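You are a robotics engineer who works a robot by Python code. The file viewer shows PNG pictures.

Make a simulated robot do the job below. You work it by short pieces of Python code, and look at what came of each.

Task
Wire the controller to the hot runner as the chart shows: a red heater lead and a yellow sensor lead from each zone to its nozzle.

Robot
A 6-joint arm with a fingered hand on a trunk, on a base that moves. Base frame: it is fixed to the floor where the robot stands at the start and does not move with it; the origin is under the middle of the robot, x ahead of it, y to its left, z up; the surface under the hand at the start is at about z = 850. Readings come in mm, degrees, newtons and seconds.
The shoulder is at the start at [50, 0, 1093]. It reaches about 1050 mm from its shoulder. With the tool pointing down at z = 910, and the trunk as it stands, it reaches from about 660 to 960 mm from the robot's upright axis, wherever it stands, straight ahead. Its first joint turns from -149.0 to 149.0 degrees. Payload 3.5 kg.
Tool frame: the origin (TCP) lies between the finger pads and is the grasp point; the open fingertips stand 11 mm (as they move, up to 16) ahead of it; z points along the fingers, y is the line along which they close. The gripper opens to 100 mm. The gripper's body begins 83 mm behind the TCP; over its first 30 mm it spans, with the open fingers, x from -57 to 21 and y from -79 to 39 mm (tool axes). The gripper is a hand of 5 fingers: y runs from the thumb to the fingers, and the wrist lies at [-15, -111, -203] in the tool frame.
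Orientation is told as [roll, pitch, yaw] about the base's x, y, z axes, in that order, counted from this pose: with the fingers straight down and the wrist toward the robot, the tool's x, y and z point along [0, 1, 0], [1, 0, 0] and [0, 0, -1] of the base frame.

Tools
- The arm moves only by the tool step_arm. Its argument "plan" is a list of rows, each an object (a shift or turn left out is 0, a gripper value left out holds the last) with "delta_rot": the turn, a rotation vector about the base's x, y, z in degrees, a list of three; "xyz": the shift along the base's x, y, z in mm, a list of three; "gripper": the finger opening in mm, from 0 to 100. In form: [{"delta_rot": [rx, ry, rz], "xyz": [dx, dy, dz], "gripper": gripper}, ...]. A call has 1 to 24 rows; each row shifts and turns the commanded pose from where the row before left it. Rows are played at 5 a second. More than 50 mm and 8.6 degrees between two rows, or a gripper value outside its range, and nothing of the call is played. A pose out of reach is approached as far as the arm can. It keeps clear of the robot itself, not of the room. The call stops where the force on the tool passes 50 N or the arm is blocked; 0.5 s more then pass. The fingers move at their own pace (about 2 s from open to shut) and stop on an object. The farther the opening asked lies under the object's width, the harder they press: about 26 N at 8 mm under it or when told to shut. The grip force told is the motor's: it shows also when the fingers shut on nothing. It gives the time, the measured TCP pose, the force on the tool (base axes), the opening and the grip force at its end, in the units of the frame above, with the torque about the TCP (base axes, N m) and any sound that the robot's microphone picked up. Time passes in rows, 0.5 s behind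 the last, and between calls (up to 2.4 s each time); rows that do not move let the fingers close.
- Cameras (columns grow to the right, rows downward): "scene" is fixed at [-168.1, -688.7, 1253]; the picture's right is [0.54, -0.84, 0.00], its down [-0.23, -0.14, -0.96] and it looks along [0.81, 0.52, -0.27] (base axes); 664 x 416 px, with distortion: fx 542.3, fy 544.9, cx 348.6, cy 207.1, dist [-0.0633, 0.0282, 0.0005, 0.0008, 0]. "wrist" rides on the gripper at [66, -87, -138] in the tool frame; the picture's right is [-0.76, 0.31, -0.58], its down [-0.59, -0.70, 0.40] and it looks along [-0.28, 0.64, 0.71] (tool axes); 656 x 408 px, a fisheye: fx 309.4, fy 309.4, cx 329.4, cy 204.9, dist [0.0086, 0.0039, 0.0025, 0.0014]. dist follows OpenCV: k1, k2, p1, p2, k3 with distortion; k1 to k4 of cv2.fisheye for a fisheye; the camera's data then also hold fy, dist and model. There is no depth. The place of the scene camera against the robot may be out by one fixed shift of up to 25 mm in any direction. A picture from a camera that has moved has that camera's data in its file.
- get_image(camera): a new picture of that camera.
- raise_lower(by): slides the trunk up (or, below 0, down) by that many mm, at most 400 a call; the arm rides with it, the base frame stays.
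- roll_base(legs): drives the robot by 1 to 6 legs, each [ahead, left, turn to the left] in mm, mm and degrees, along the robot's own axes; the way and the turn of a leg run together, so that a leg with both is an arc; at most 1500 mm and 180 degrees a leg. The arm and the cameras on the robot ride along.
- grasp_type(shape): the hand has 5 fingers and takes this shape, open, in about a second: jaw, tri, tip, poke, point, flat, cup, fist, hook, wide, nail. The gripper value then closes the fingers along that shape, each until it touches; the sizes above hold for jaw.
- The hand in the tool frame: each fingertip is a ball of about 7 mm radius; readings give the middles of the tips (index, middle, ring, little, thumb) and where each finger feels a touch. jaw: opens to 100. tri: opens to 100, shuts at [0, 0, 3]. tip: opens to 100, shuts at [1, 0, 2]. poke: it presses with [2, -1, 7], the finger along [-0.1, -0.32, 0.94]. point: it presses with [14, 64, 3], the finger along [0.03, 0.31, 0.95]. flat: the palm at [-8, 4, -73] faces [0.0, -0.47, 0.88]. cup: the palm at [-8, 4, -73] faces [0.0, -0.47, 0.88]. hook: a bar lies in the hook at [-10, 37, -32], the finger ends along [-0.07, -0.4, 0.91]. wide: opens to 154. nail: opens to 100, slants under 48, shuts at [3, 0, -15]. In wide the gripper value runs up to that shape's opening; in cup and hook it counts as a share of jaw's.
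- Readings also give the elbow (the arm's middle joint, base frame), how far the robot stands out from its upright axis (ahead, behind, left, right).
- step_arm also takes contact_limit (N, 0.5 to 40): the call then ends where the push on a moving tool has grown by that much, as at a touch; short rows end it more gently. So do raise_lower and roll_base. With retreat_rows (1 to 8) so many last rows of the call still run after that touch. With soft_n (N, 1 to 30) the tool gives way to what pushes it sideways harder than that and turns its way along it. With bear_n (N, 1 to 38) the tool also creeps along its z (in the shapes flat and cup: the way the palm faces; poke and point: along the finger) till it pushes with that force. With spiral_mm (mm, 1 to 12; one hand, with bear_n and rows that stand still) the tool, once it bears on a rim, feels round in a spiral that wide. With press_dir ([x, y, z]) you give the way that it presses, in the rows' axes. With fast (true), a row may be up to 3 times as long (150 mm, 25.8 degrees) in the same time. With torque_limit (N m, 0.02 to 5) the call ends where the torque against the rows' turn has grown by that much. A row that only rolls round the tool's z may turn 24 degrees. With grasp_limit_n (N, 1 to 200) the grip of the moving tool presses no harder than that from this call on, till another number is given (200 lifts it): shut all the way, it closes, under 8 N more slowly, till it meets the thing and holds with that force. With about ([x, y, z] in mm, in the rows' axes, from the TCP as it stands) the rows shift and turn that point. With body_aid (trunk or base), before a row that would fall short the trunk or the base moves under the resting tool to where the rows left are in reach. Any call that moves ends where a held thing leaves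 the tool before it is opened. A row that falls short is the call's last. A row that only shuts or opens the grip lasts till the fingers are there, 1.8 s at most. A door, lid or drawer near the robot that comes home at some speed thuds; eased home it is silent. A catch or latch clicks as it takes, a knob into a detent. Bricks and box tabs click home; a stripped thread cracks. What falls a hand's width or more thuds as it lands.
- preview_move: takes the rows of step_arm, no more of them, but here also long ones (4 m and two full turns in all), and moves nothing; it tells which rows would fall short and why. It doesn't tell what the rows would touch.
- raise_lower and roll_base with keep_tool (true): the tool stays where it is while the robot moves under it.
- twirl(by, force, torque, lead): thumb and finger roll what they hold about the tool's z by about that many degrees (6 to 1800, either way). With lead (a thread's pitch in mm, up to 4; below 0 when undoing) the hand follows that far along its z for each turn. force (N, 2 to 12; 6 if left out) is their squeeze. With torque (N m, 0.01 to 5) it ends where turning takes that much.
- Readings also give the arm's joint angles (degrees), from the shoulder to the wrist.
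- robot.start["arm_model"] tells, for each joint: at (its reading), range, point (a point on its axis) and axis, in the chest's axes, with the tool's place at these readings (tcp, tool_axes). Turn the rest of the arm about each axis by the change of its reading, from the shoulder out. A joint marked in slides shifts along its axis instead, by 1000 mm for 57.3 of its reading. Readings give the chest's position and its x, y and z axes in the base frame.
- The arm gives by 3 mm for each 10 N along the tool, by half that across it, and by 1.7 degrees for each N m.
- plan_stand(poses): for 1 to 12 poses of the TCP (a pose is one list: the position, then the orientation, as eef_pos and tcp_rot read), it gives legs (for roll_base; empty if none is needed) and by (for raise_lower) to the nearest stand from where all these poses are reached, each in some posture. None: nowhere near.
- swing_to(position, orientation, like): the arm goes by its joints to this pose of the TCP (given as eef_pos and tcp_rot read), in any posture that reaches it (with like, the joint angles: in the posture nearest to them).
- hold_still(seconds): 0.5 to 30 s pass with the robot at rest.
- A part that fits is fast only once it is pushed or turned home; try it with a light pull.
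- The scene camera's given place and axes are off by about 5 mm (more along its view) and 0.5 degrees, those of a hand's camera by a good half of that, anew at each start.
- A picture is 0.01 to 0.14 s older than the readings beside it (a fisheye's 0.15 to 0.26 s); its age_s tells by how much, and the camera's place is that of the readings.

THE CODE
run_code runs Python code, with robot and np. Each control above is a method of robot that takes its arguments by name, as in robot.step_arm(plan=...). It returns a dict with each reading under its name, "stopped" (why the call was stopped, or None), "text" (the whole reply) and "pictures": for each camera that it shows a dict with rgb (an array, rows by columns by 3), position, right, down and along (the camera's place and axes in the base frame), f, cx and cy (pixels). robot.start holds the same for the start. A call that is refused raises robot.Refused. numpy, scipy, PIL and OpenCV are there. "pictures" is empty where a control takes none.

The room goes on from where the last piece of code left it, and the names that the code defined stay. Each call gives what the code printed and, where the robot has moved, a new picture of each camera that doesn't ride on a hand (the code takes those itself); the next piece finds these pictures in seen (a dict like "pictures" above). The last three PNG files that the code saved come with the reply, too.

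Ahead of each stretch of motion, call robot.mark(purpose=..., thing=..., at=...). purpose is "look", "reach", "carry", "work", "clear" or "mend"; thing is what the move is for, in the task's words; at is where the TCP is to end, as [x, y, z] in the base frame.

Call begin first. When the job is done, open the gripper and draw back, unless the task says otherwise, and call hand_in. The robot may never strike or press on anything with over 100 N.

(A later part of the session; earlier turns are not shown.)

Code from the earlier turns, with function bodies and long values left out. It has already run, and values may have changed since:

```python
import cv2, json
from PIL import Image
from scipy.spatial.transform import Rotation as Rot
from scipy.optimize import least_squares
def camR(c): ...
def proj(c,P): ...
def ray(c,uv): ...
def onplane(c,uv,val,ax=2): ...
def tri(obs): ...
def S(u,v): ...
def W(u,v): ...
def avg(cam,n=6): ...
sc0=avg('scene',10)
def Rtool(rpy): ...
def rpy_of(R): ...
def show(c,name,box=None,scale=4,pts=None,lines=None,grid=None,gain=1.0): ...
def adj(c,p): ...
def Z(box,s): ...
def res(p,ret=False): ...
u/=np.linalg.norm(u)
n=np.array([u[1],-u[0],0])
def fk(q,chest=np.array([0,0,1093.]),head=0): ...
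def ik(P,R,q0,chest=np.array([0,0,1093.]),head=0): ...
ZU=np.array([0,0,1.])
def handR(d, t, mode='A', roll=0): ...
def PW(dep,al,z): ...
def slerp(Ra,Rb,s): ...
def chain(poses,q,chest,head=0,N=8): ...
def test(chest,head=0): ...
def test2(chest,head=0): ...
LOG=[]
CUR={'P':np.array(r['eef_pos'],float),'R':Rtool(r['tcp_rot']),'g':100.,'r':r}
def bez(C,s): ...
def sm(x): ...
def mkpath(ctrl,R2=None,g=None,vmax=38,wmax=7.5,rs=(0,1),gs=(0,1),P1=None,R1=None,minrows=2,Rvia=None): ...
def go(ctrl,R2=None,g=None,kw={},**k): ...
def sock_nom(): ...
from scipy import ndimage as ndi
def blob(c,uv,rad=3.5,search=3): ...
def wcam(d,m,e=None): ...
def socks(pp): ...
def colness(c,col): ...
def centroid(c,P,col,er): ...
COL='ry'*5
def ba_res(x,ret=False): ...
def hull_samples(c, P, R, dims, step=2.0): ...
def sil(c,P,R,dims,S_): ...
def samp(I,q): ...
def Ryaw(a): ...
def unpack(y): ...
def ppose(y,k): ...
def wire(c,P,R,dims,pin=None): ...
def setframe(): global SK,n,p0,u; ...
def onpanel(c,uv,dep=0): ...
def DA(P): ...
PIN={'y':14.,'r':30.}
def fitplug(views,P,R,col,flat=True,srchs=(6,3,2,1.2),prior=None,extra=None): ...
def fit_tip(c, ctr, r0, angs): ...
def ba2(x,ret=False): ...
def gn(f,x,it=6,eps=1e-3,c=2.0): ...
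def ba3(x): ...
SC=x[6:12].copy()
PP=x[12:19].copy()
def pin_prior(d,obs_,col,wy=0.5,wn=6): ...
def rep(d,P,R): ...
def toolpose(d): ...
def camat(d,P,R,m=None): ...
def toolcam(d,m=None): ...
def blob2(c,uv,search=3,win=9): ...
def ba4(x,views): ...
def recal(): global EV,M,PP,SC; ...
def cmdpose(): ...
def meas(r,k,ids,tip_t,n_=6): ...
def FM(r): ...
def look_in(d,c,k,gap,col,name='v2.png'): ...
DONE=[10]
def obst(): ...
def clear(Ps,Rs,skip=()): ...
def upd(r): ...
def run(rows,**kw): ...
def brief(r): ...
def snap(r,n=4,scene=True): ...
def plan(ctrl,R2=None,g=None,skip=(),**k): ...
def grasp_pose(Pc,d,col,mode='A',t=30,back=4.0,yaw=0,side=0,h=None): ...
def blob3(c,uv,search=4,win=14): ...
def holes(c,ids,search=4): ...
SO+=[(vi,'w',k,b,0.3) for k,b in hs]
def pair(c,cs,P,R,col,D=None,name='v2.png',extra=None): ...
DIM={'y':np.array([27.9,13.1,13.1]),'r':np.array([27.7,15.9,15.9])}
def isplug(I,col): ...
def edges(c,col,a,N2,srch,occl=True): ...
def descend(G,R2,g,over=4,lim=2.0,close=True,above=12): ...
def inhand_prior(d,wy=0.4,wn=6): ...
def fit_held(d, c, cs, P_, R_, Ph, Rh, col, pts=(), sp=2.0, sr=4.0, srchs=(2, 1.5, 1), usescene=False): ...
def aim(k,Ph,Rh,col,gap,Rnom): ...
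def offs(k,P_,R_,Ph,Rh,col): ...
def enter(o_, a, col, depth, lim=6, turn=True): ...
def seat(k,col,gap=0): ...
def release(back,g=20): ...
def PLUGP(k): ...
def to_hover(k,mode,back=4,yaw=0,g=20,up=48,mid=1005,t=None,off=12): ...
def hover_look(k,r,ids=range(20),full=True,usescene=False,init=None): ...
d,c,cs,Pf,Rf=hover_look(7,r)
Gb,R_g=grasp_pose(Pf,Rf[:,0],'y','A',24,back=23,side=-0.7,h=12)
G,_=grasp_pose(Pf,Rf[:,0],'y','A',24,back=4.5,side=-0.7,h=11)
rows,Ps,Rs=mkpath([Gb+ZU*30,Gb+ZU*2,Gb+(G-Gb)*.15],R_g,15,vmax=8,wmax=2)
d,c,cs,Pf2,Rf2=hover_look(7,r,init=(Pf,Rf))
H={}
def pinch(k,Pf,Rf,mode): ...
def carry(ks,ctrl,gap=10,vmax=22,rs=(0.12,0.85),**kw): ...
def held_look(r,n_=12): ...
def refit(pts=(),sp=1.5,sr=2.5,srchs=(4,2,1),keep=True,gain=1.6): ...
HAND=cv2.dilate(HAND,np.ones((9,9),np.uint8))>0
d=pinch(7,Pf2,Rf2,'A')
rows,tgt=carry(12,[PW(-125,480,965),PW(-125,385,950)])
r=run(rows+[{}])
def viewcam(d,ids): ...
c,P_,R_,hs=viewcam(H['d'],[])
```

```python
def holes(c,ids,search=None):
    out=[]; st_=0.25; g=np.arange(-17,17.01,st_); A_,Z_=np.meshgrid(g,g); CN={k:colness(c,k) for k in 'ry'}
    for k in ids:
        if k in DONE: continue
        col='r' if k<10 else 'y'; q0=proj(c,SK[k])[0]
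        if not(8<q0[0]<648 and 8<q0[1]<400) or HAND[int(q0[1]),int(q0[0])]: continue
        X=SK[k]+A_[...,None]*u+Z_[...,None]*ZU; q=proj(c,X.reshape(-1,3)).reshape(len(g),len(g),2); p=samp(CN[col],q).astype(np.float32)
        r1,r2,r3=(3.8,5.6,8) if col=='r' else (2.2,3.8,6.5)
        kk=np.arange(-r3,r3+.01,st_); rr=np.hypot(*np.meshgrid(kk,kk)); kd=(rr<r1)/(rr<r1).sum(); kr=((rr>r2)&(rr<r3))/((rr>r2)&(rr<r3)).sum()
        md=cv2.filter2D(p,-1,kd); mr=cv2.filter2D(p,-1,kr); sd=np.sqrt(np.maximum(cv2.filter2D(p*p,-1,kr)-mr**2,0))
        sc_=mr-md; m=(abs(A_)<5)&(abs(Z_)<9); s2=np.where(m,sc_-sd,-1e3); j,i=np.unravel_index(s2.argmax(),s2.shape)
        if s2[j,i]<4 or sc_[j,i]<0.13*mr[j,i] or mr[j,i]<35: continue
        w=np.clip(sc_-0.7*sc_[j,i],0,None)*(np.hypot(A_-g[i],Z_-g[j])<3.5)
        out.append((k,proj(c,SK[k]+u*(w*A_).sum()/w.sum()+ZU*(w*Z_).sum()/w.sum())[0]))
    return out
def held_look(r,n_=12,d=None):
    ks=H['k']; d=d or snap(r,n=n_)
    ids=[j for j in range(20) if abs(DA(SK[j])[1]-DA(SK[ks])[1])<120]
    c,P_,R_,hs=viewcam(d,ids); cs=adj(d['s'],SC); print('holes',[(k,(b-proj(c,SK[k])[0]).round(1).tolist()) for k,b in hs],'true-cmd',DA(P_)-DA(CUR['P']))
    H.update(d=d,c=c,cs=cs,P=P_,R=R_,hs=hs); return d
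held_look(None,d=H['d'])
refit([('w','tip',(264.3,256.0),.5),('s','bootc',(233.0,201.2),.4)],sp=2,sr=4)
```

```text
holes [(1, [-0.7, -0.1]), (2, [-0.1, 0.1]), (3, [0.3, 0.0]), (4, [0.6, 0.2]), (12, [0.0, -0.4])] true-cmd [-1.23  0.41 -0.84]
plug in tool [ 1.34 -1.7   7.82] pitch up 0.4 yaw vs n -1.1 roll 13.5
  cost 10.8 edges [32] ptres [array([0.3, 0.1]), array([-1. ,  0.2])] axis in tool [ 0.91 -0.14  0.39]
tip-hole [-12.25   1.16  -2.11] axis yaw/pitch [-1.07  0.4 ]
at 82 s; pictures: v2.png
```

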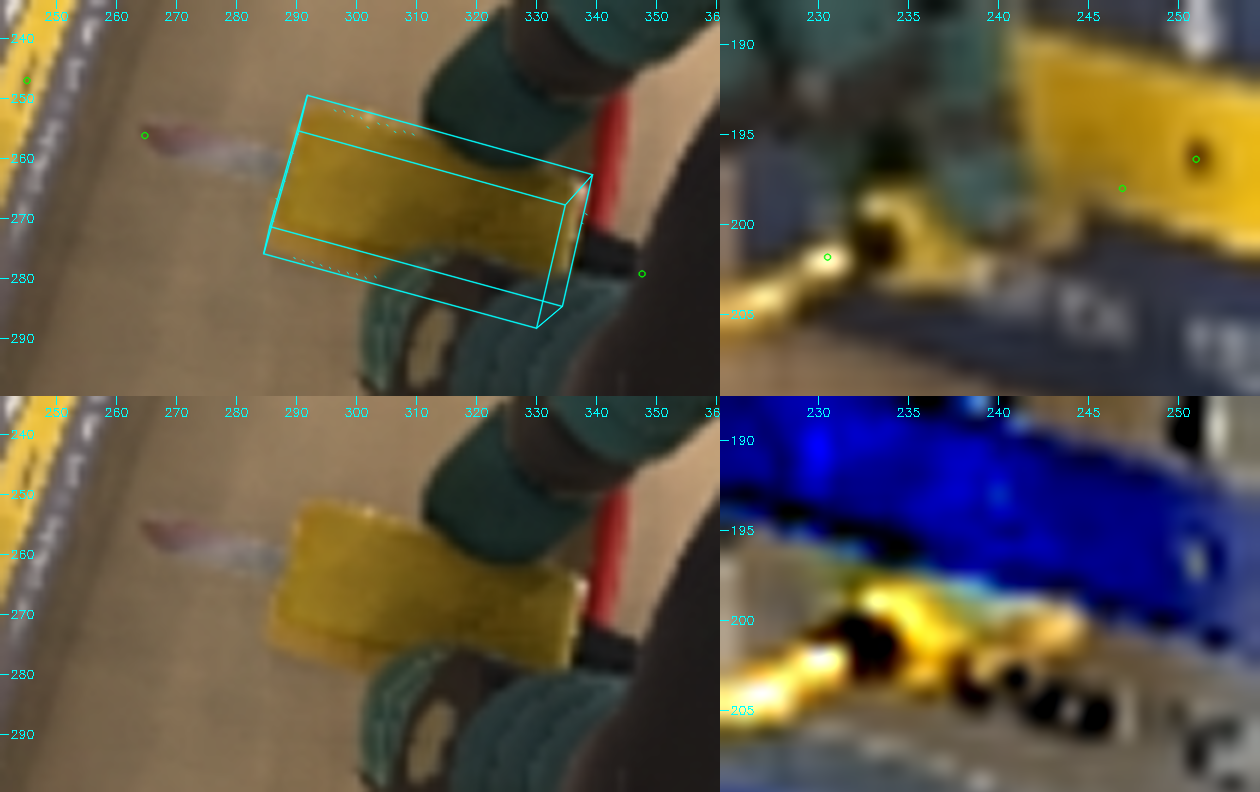

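```python
_toolpose=toolpose
def toolpose(d):
    P_,R_=_toolpose(d)
    if 'Pc' in d and np.linalg.norm(d['r'].get('mean force',d['r']['force']))<2.5 and np.linalg.norm(d['Pc']-P_)<3.5: P_=(P_+d['Pc'])/2; R_=slerp(R_,d['Rc'],.25)
    return P_,R_
def viewcam(d,ids):
    P_,R_=toolpose(d); c=camat(d,P_,R_); hs=holes(c,ids)
    def f(e):
        cc=adj(c,e); return np.r_[e[:3]/0.8,e[3:]/0.1,np.concatenate([(proj(cc,SK[j])[0]-b)/.4 for j,b in hs]+[[]])]
    e=least_squares(f,np.zeros(6),loss='soft_l1').x if hs else np.zeros(6); Re=Rot.from_rotvec(np.radians(e[3:])).as_matrix()
    return adj(c,e),c['position']+e[:3]+Re@(P_-c['position']),Re@R_,hs
def addviews(vs):
    global SO
    for v in vs:
        c,P_,R_,hs=viewcam(LOG[v],range(20)); hs=[(k,b) for k,b in hs if np.linalg.norm(b-proj(c,SK[k])[0])<1.0 and np.linalg.norm(SK[k]-c['position'])<380]
        if len(hs)>=3: SO=[s for s in SO if s[0]!=v]+[(v,'w',k,b,0.3) for k,b in hs]
        print(v,LOG[v]['r']['t'],[k for k,b in hs])
vs=[i for i,x_ in enumerate(LOG) if i>=9 and any(abs(x_['r']['t']-t_)<.05 for t_ in(19.6,21.0,30.9,46.3,53.1,56.5,68.6,81.9))]
addviews(vs); recal()
held_look(None,d=H['d'])
refit([('w','tip',(264.3,256.0),.5),('s',-16.5,(233.0,201.2),.4)],sp=2,sr=4)
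```

```text
9 19.6 [0, 1, 2, 3, 4, 11, 12, 13]
10 21.0 [0, 1, 2, 3, 4, 11, 12]
16 30.9 [0, 1, 2, 3, 11]
20 46.3 [8, 18, 19]
23 53.1 [7, 18, 19]
24 56.5 [8, 13, 18]
28 68.6 []
31 81.9 [1, 2, 3, 4, 12]
101.0 273 m [ 1.17 -0.9   2.8  -0.02 -0.17 -0.18] [0.35 0.31 0.43 0.06 0.05 0.05] 
s [-10.85  -6.69  -3.82  -0.41  -0.08   0.02] 
pp [ 757.65 -109.58   -9.64  903.66   44.95   24.98   54.98] [0.35 0.27 0.06 0.37 0.05 0.09 0.07]
[[ 0.87  1.02 -0.94  0.05 -0.   -0.02]
 [-0.22 -0.7  -0.11 -0.01  0.01  0.04]
 [-0.48 -0.65  0.25 -0.01 -0.   -0.02]
 [ 0.42  0.35  0.37 -0.01 -0.01  0.02]
 [ 0.24  0.21 -0.34 -0.    0.01 -0.01]
 [-0.94  0.3  -0.17  0.    0.02  0.06]]
holes [(1, [-0.2, -0.1]), (2, [0.0, 0.1]), (3, [0.2, 0.0]), (4, [0.2, 0.2]), (11, [-0.3, 0.0]), (12, [0.1, -0.3])] true-cmd [-0.69 -0.31 -0.09]
plug in tool [ 0.86 -1.21  8.22] pitch up 0.9 yaw vs n -1.1 roll 14.1
  cost 8.5 edges [32] ptres [array([ 0.3, -0.1]), array([-0.8,  0.1])] axis in tool [ 0.91 -0.14  0.39]
tip-hole [-12.28   1.29  -1.58] axis yaw/pitch [-1.07  0.94]
at 82 s; pictures: v2.png
```

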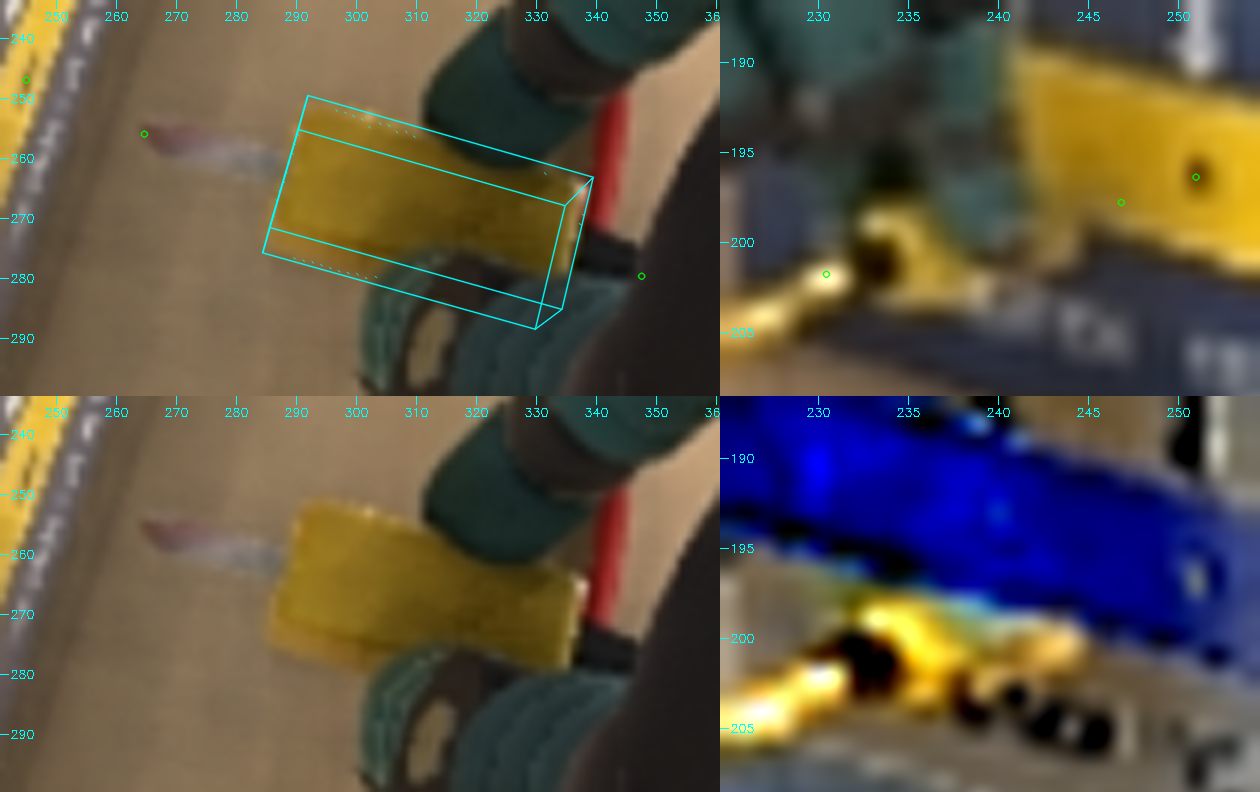

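```python
robot.mark(purpose='work',thing='yellow sensor plug into zone 3',at=(CUR['P']+n*26).tolist())
r=enter(np.array([-12,1.0,-1.9]),H['a'],'y',9,turn=False)
def in_look(r,gap=None):
    d=snap(r,n=8); k=H['k'];col=H['col']; c,P_,R_,hs=viewcam(d,[j for j in range(20) if abs(DA(SK[j])[1]-DA(SK[k])[1])<120 and j!=k]); cs=adj(d['s'],SC)
    Ph,Rh=H.get('Ph1',H['Ph']),H.get('Rh1',H['Rh'])
    o_=DA(P_+R_@Ph)-DA(SK[k]); g=-o_[0]-DIM[col][0]/2; print('holes',len(hs),'gap by hand',g.round(1),'body off axis',o_[1:])
    P,R=seat(k,col,max(g,0) if gap is None else gap); roll=np.degrees(np.arcsin((R_@Rh)[2,1]))*(1 if (R_@Rh)[:,1]@u>0 else -1); R=R@Rot.from_euler('x',roll,degrees=True).as_matrix()
    pair(c,cs,P,R,col,extra=[P-n*21.9,SK[k]]); H.update(d=d,c=c,cs=cs,P=P_,R=R_)
in_look(r)
```

```text
t 84.1 DA [-26.7 370.4 911.6] cmd [-28.5 370.4 911.3] F [-0.1  0.3 -0.6] M [ 15. -28.   0.] gf 18.2 tips [3.0, 5.6, 1.6] [-11.4, -8.4, 1.9] q [18, -43, -88, 125]
  >> touch: [[0.6, 5.3, 2.5], -, -, -, [-7.9, -4.7, 0.7]]
  >> stopped in row 8: the force on the tool changed by as much as was asked; the commanded pose now lies on the ro
holes 0 gap by hand 9.3 body off axis [0.7  0.72]
at 84 s; pictures: scene, v2.png
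```

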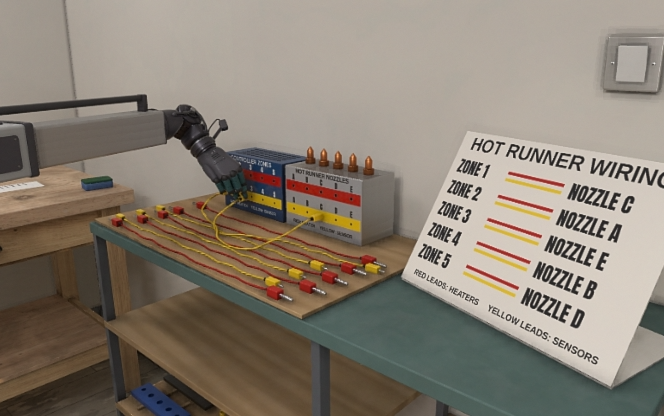

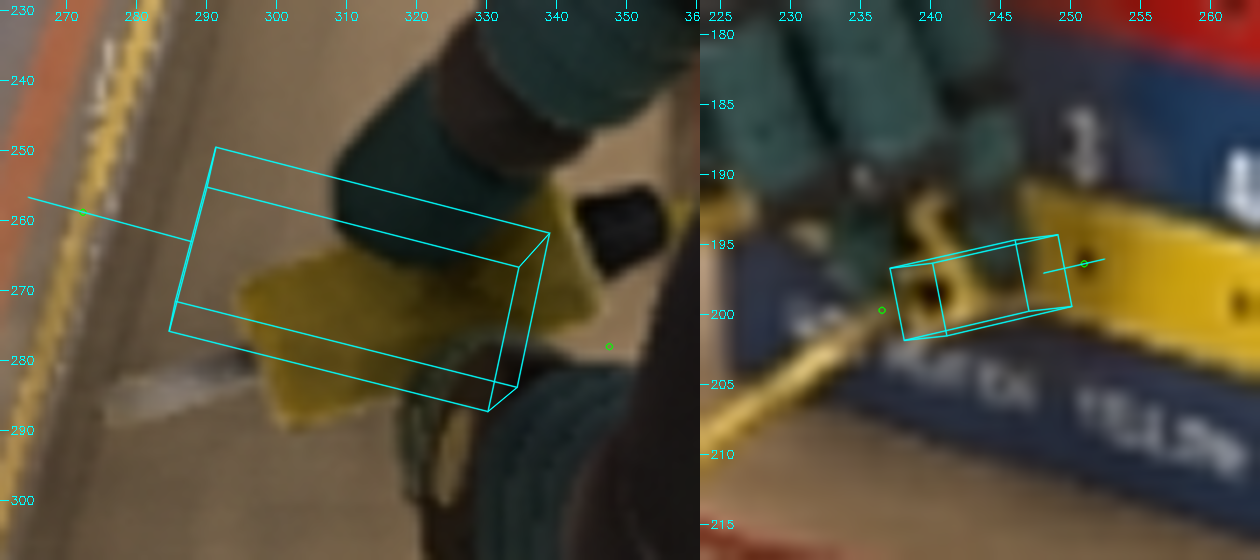

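```python
robot.mark(purpose='mend',thing='yellow sensor plug, skewed in the pinch',at=(CUR['P']-n*14).tolist())
r=run([{'xyz':(-n*7).tolist()}]*2+[{'gripper':0},{},{}],grasp_limit_n=4)
held_look(r)
show(H['c'],'v1.png',(230,215,370,305),7,pts=proj(H['c'],SK),gain=1.5,grid=10)
```

```text
t 85.5 DA [-40.9 371.7 911.4] cmd [-42.5 370.2 910.8] F [ 0.1 -0.  -0. ] M [ 5. 31. 20.] gf 3.3 tips [3.0, 10.2, 2.1] [-1.1, -12.4, 3.9] q [17, -43, -89, 125]
  >> touch: [[2.0, 6.2, 3.8], -, -, -, [-0.4, -6.3, 3.0]]
holes [(1, [-0.3, 0.0]), (2, [0.0, -0.0]), (3, [0.2, 0.0]), (4, [0.2, 0.2]), (11, [-0.3, 0.1]), (12, [0.1, -0.2])] true-cmd [ 0.52 -1.02  0.3 ]
at 86 s; pictures: scene, v1.png
```

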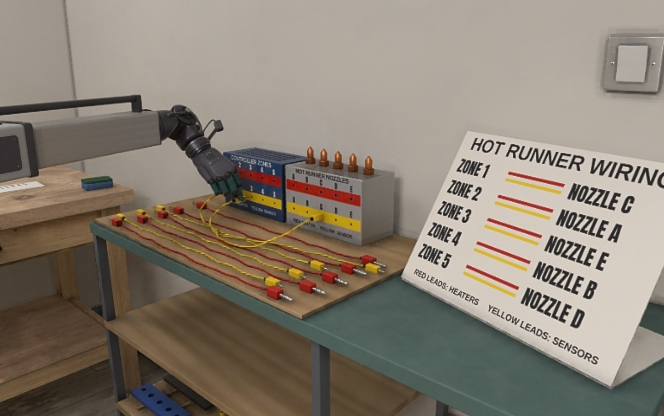

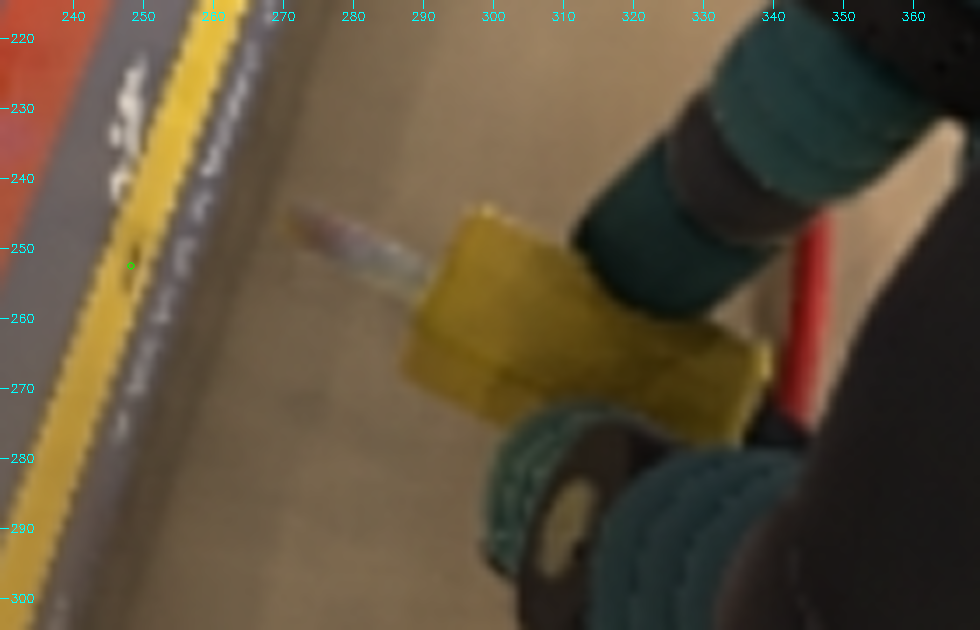

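```python
r=run([{'gripper':0},{}],grasp_limit_n=10); held_look(r,24)
H['Rh']=Rot.from_rotvec([0,0,np.radians(10)]).as_matrix()@H['Rh']
refit([('w','tip',(269.0,245.3),1.5)],sp=3,sr=8,srchs=(5,3,1.5))
```

```text
t 86.4 DA [-40.9 371.7 911.4] cmd [-42.3 370.8 911. ] F [ 0.1  0.  -0.5] M [ 12.  -8. -20.] gf 4.5 tips [2.1, 9.8, 1.8] [-3.8, -11.8, 3.2] q [17, -43, -89, 125]
  >> touch: [[0.4, 6.1, 3.3], -, -, -, [-3.3, -6.2, 3.6]]
holes [(1, [-0.3, -0.0]), (2, [0.0, -0.1]), (3, [0.2, 0.0]), (4, [0.3, 0.1]), (11, [-0.2, 0.0]), (12, [0.0, 0.1])] true-cmd [ 0.35 -1.59  0.18]
plug in tool [0.01 0.03 6.97] pitch up 3.9 yaw vs n -1.2 roll 14.4
  cost 10.5 edges [30] ptres [array([-1.1,  7.8])] axis in tool [ 0.93 -0.14  0.34]
tip-hole [-11.25  -1.53   3.08] axis yaw/pitch [-1.24  3.87]
at 86 s; pictures: scene, v2.png
```

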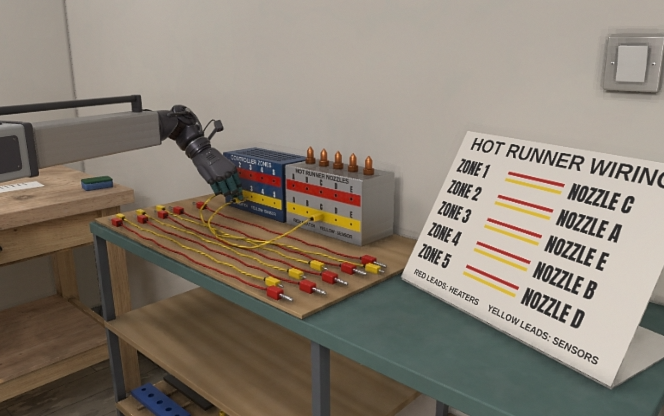

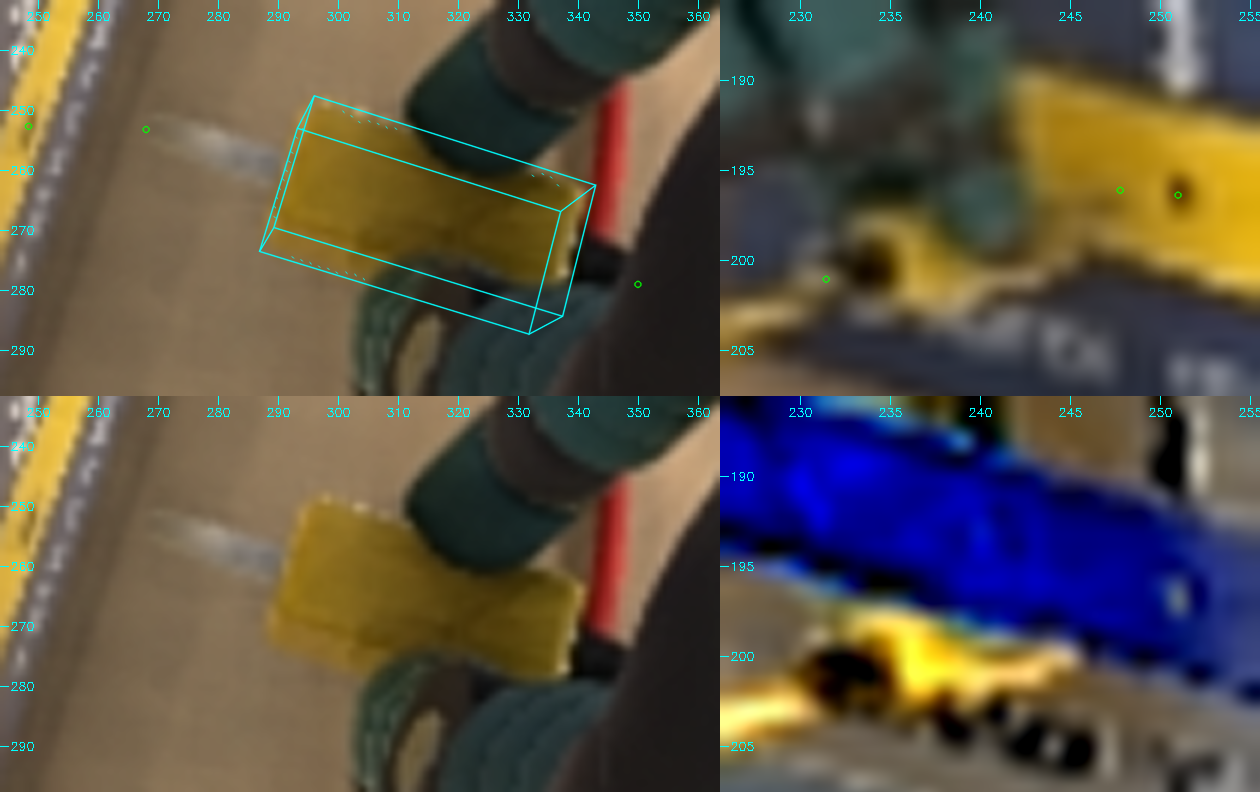

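```python
H['Ph'],H['Rh']=H['Ph1'],H['Rh1']
refit([('w','tip',(267.8,252.0),.7),('s',-16.5,(233.8,200.6),.4)],sp=3,sr=6,srchs=(3,1.5))
def enh(k=None,box=None,s=30):
    cs=H['cs']; P=H['P']+H['R']@H['Ph1'];a=H['R']@H['Rh1'][:,0]; L=DIM[H['col']][0]/2+PIN[H['col']]; T=P+a*L; q=proj(cs,T)[0].round(); box=box or (q[0]-9,q[1]-6,q[0]+9,q[1]+6); box=[int(b) for b in box]
    out=[]
    for I in (cs['rgb'].mean(2),(cs['rgb'].mean(2)+5)/(sc0['rgb'].mean(2)+5)):
        w=I[box[1]:box[3],box[0]:box[2]]; ce=w[3:-3,5:]; lo,hi=np.percentile(ce,3),np.percentile(ce,97)
        out.append(show(dict(cs,rgb=np.repeat(((I-lo)/(hi-lo)*215+20)[...,None],3,2)),None,box,s,grid=2,pts=proj(cs,[T,T-a*PIN[H['col']],SK[H['k']]])))
    Image.fromarray(np.hstack(out)).save('v1.png')
enh()
```

```text
plug in tool [-0.07  0.14  7.22] pitch up 4.1 yaw vs n -1.4 roll 14.1
  cost 6.0 edges [30] ptres [array([0.1, 0.9]), array([-0.6,  0. ])] axis in tool [ 0.93 -0.13  0.33]
tip-hole [-11.24  -1.71   2.95] axis yaw/pitch [-1.36  4.14]
at 86 s; pictures: v2.png, v1.png
```

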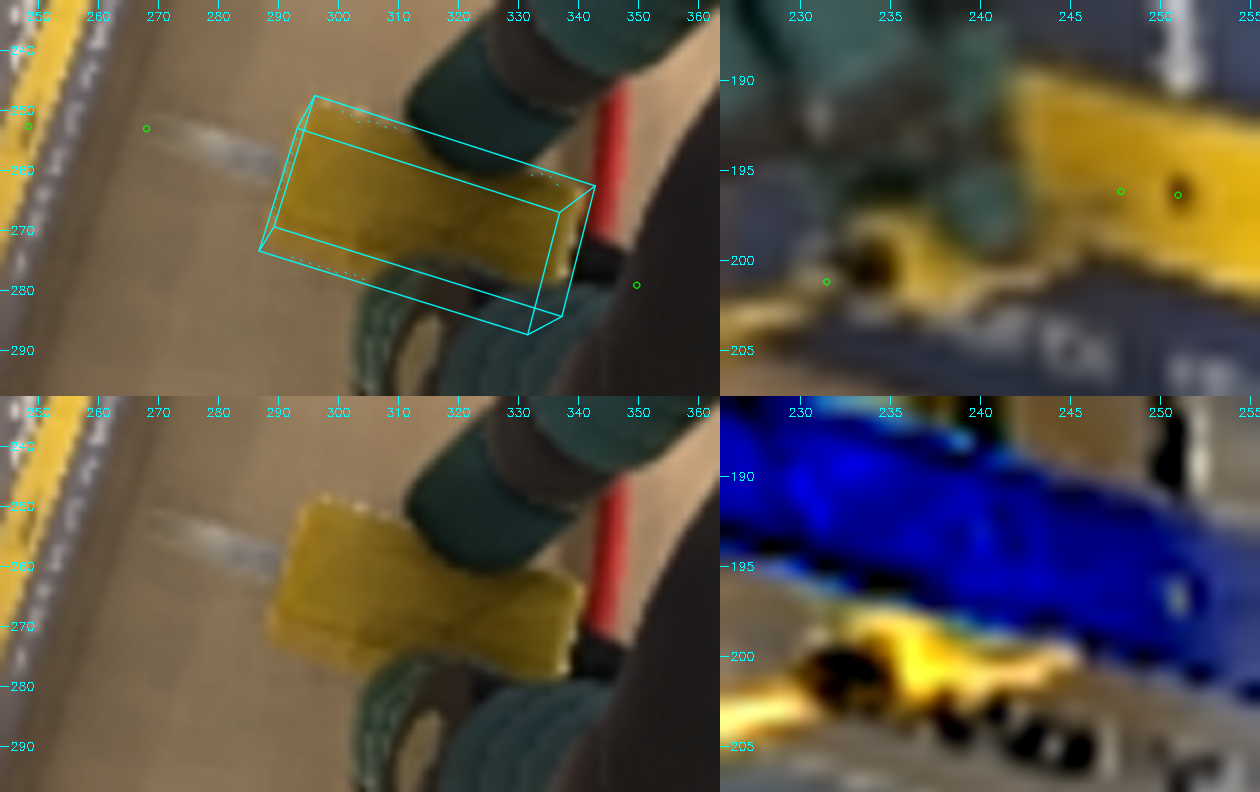

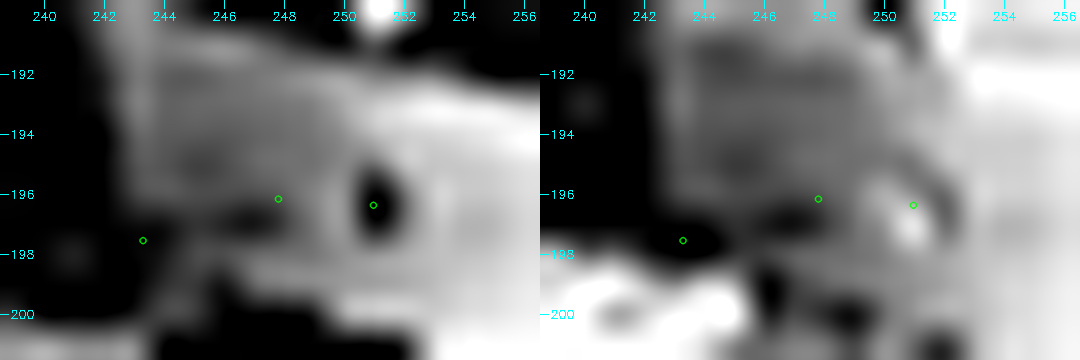

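```python
def shift(a,b,box):
    f=lambda I:(lambda g:g-ndi.gaussian_filter(g,3))(np.log(I.mean(2)+8))
    A_=f(a)[box[1]:box[3],box[0]:box[2]]; Bf=ndi.spline_filter(f(b)); yy,xx=np.mgrid[box[1]:box[3],box[0]:box[2]]
    s=least_squares(lambda z:(ndi.map_coordinates(Bf,[yy+z[1],xx+z[0]],prefilter=False)*z[2]-A_).ravel(),[0,0,1],loss='soft_l1',f_scale=.05); return s.x[:2].round(2)
for i,x_ in enumerate(LOG):
    if 's' in x_ and (i in(1,2,3,8,9,10,11,12,13,16,17,18,19,20,28) or i>=len(LOG)-4):
        print(i,x_['r']['t'],[shift(sc0['rgb'],x_['s']['rgb'],b).tolist() for b in((255,165,282,210),(325,175,362,235),(450,160,520,260))])
```

```text
1 3.1 [[-0.0, -0.0], [-0.0, 0.01], [0.0, 0.0]]
2 5.7 [[-0.0, -0.0], [-0.0, 0.01], [0.0, 0.0]]
3 8.2 [[-0.0, 0.0], [-0.0, 0.01], [0.0, 0.0]]
8 16.2 [[0.0, 0.0], [0.0, 0.01], [0.0, 0.0]]
9 19.6 [[0.01, 0.01], [0.0, 0.01], [0.0, 0.0]]
10 21.0 [[0.0, 0.01], [0.0, 0.01], [0.0, 0.0]]
11 23.1 [[0.01, 0.03], [0.01, 0.04], [0.0, 0.0]]
12 25.4 [[0.06, -0.03], [0.05, 0.03], [0.0, 0.0]]
13 26.7 [[0.03, -0.02], [0.03, 0.04], [0.0, 0.0]]
16 30.9 [[0.04, -0.05], [0.04, 0.0], [0.0, 0.0]]
17 35.6 [[0.05, -0.03], [0.04, 0.03], [0.0, 0.0]]
18 38.9 [[0.12, -0.05], [0.08, 0.01], [0.0, 0.0]]
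19 41.4 [[0.1, -0.08], [0.07, -0.01], [0.0, 0.0]]
20 46.3 [[0.18, 0.03], [0.56, -0.06], [0.0, 0.0]]
28 68.6 [[0.12, -0.08], [0.1, -0.02], [0.0, 0.0]]
31 81.9 [[0.13, -0.08], [0.09, -0.02], [0.0, 0.0]]
32 84.1 [[0.12, -0.08], [0.09, -0.02], [0.0, 0.0]]
33 85.5 [[0.12, -0.09], [0.1, -0.02], [0.0, 0.0]]
34 86.4 [[0.12, -0.08], [0.1, -0.02], [0.0, 0.0]]
at 86 s; pictures: none, as the robot has not moved
```

```python
PP[:2]+=0.4*n[:2]; setframe()
robot.mark(purpose='work',thing='yellow sensor plug into zone 3',at=(CUR['P']+n*25).tolist())
def lineup(o_,a,gap,frac=1.0):
    col=H['col']; ax=np.cross(a,n)*frac; T=H['R']@(H['Ph1']+H['Rh1'][:,0]*(DIM[col][0]/2+PIN[col]))
    dl=-u*o_[1]-ZU*o_[2]-(Rot.from_rotvec(ax).apply(T)-T)+n*(-o_[0]-gap)
    return [{'xyz':(dl/2).tolist(),'delta_rot':(np.degrees(ax)/2).tolist()}]*2
r=run(lineup(np.array([-11.4,-1.6,2.6]),H['a'],2.2,0.8)+[{}],contact_limit=2)
H['Ph'],H['Rh']=H['Ph1'],H['Rh1']; held_look(r,20); refit(sp=1.5,sr=3,srchs=(3,1.5)); enh()
```

```text
t 87.2 DA [-32.1 370.4 910. ] cmd [-33.1 371.9 910.2] F [-0.3 -1.3  0. ] M [-38. -17. -10.] gf 4.4 tips [2.1, 9.8, 1.8] [-3.8, -11.8, 3.2] q [18, -42, -90, 122]
  >> touch: [[0.4, 6.7, 2.6], -, -, -, [-2.1, -6.4, 2.5]]
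holes [] true-cmd [ 0.81 -0.93 -0.31]
plug in tool [-0.48 -0.02  7.22] pitch up -3.7 yaw vs n 1.4 roll 13.2
  cost 7.4 edges [31] ptres [] axis in tool [ 0.9  -0.17  0.41]
tip-hole [-2.35  1.71 -2.49] axis yaw/pitch [ 1.44 -3.71]
at 87 s; pictures: scene, v2.png, v1.png
```

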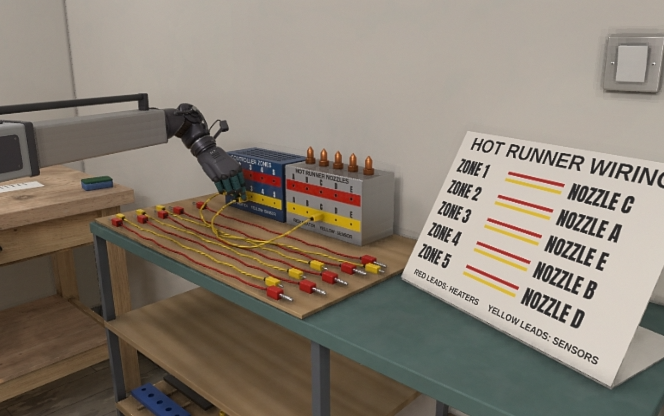

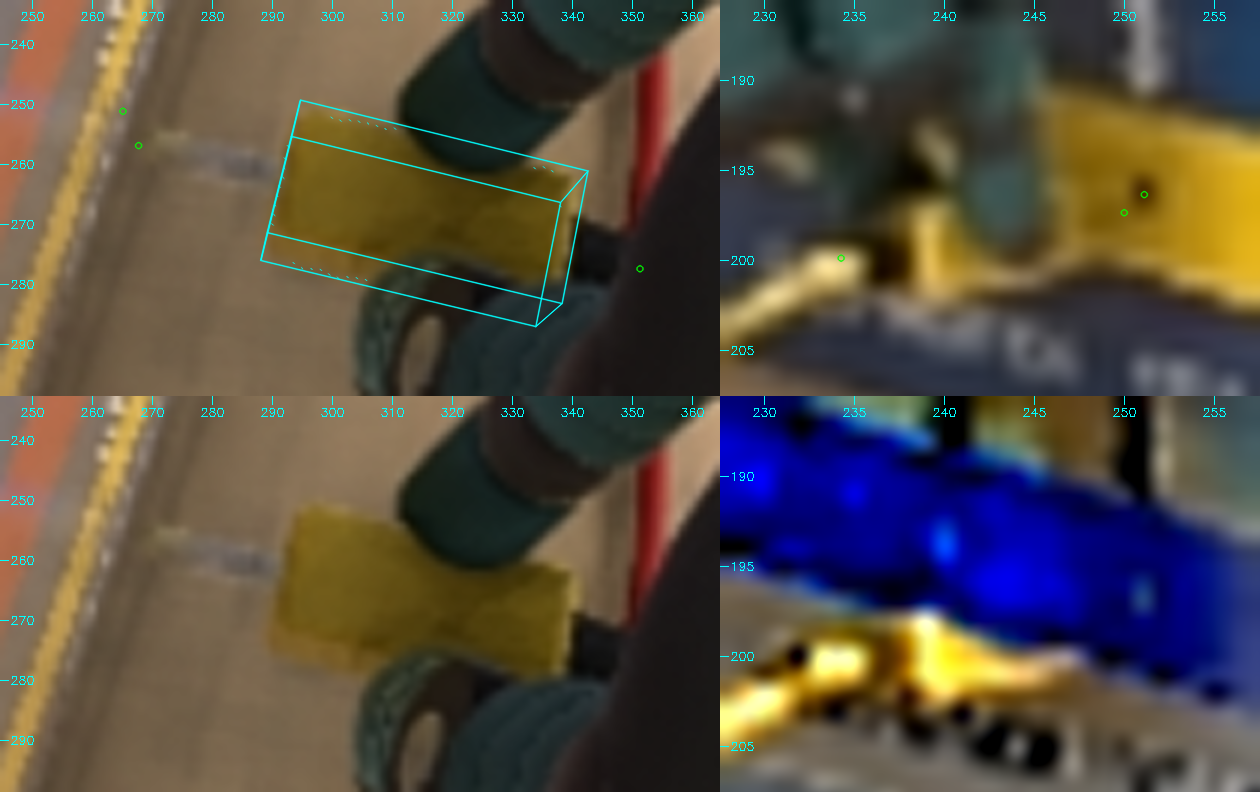

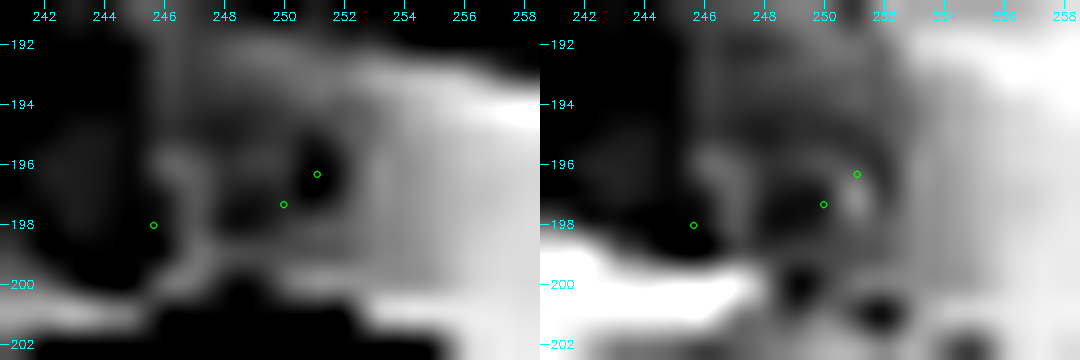

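```python
c=H['c']; a=show(c,None,(215,100,335,280),5,pts=proj(c,SK),gain=1.6,grid=10); b=show(c,None,(250,230,295,275),14,pts=proj(c,SK),gain=2,grid=5)
b=np.vstack([b,np.zeros((a.shape[0]-b.shape[0],b.shape[1],3),np.uint8)]); Image.fromarray(np.hstack([a,b])).save('v1.png')
```

```text
at 87 s; pictures: v1.png
```

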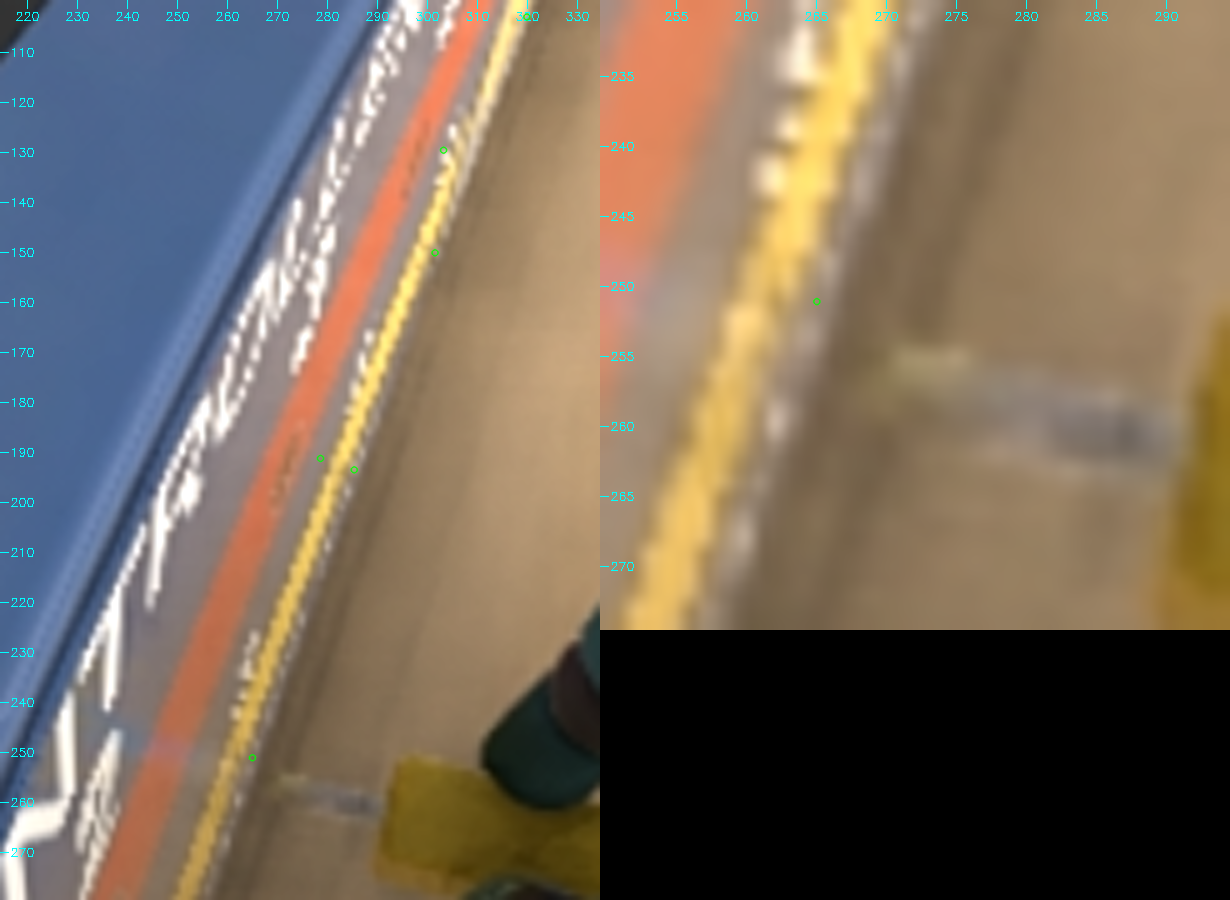

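```python
def hold(s=0.5):
    r=robot.hold_still(seconds=s); upd(r); brief(r); return r
r=hold(); held_look(r,20); refit(sp=1.5,sr=4,srchs=(3,1.5)); enh()
c=H['c']; a=show(c,None,(235,110,335,280),4,pts=proj(c,SK),gain=1.6,grid=10); b=show(c,None,(250,230,295,275),14,pts=proj(c,SK),gain=2,grid=5)
b=np.vstack([b,np.zeros((a.shape[0]-b.shape[0],b.shape[1],3),np.uint8)]); Image.fromarray(np.hstack([a,b])).save('v3.png')
```

```text
t 87.7 DA [-32.3 370.5 910.1] cmd [-33.1 371.9 910.2] F [0.5 0.  0. ] M [21. -7.  0.] gf 5.0 tips [2.1, 9.8, 1.8] [-3.8, -11.8, 3.2] q [18, -42, -90, 122]
  >> touch: [[0.4, 5.6, 2.7], -, -, -, [-3.3, -5.8, 2.8]]
holes [] true-cmd [ 0.68 -0.86 -0.26]
plug in tool [-0.5   0.02  7.32] pitch up -4.6 yaw vs n 0.7 roll 13.4
  cost 6.8 edges [30] ptres [] axis in tool [ 0.89 -0.16  0.42]
tip-hole [-2.44  1.4  -2.94] axis yaw/pitch [ 0.7  -4.55]
at 88 s; pictures: scene, v2.png, v1.png, v3.png
```

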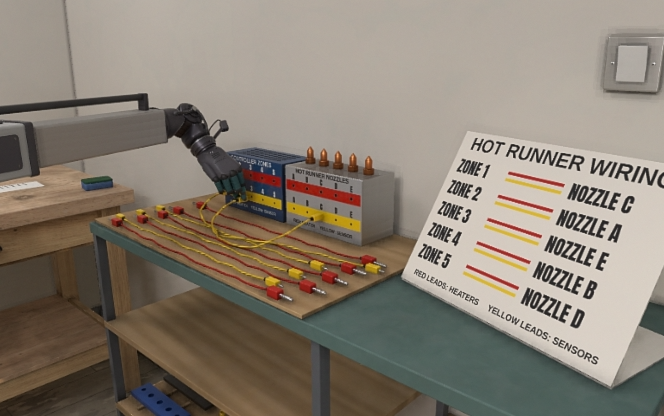

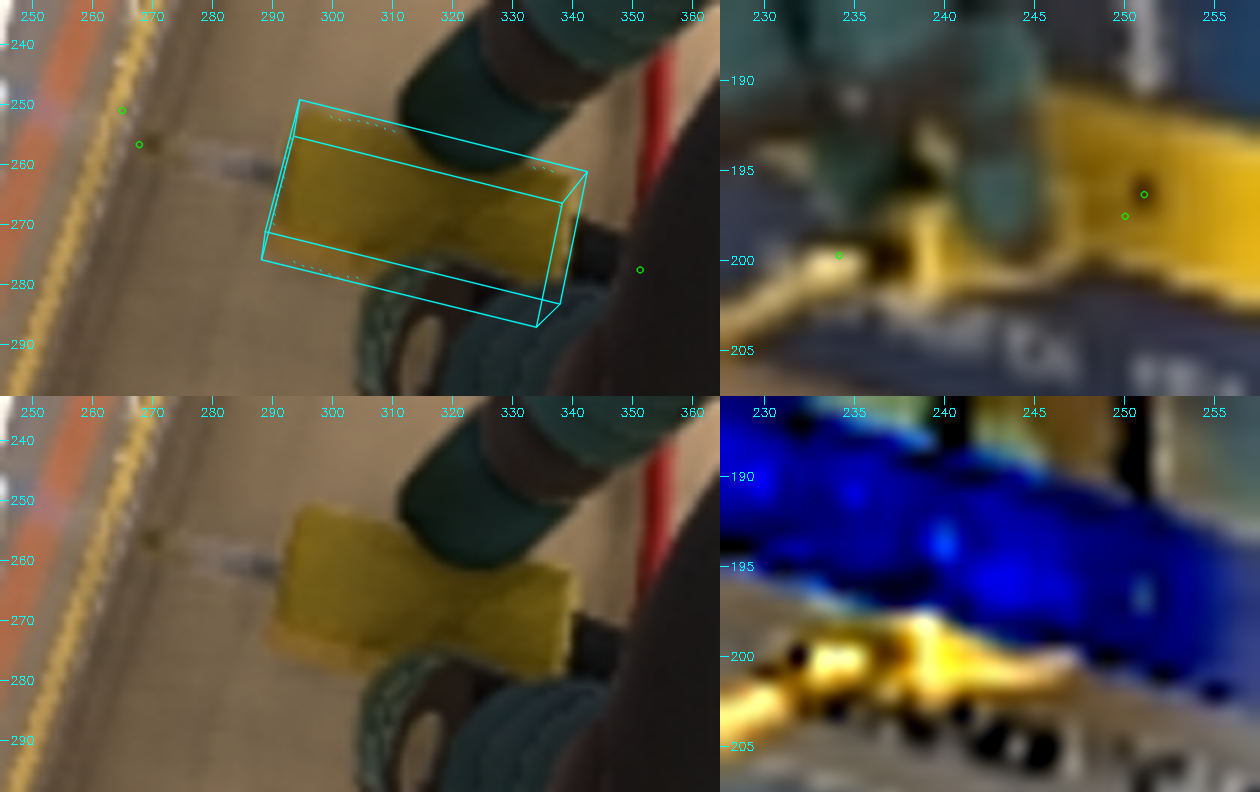

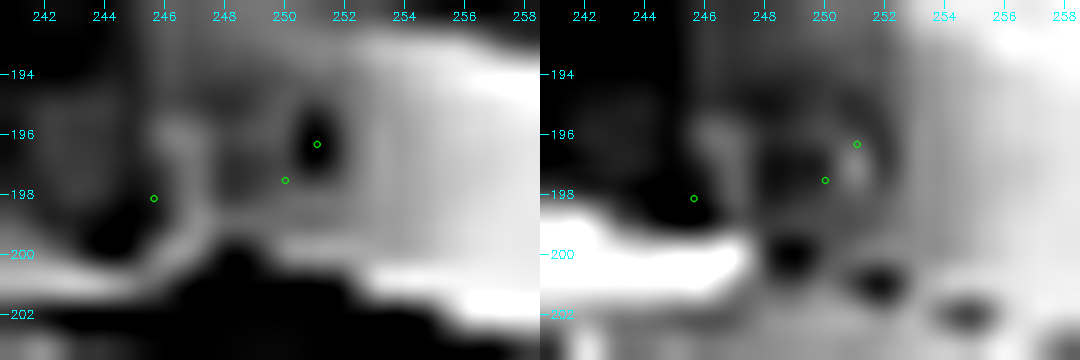

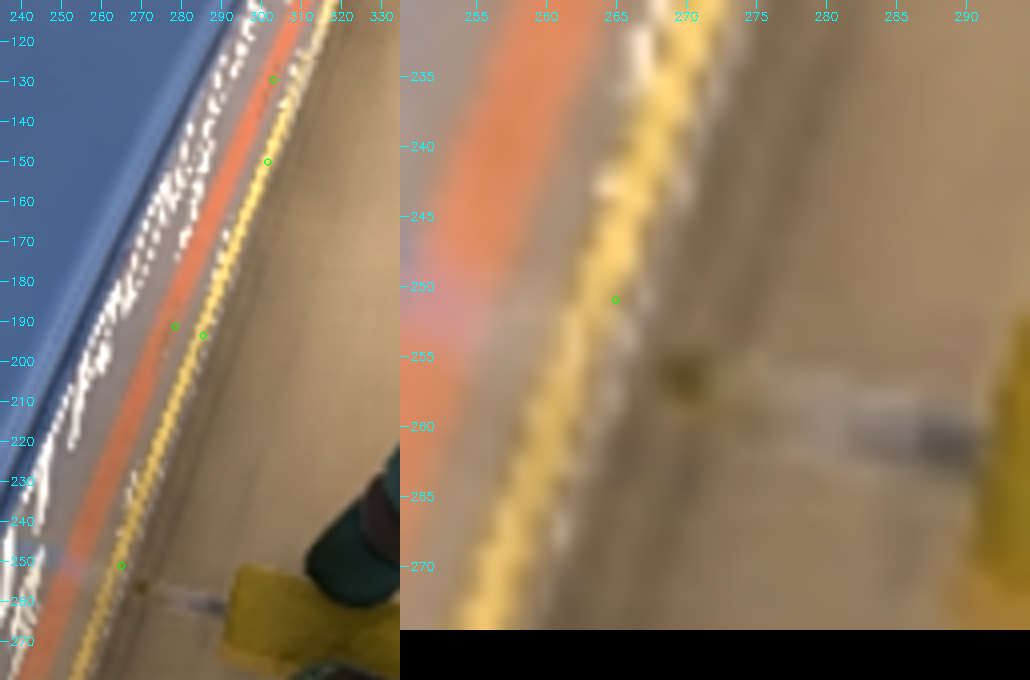

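```python
rows=[{'xyz':(-u*1.1+ZU*2.0).tolist()}]+[{'xyz':(n*0.8).tolist()}]*5+[{'xyz':(n*1.2).tolist()}]*6
r=run(rows,contact_limit=2.5); r=hold(); in_look(r)
```

```text
t 90.5 DA [-25.  370.4 913.6] cmd [-25.3 370.2 911.9] F [-1.2 -0.4 -0.1] M [ -5. -31.  20.] gf 6.2 tips [0.8, 9.9, 1.8] [-4.8, -11.3, 3.1] q [18, -42, -90, 122]
  >> touch: [[1.1, 6.6, 3.2], -, -, -, [-3.4, -5.1, 2.2]]
  >> stopped in row 11: the force on the tool changed by as much as was asked; the commanded pose now lies on the r
t 91.0 DA [-25.  370.3 913.7] cmd [-25.6 370.2 911.6] F [-1.6 -0.1 -0.3] M [ 8. 12.  0.] gf 5.0 tips [2.5, 10.0, 1.7] [-4.8, -11.3, 3.1] q [18, -42, -90, 122]
  >> touch: [[1.1, 7.1, 3.2], -, -, -, [-4.2, -5.3, 1.4]]
holes 0 gap by hand 8.8 body off axis [-0.17  1.87]
at 91 s; pictures: scene, v2.png
```

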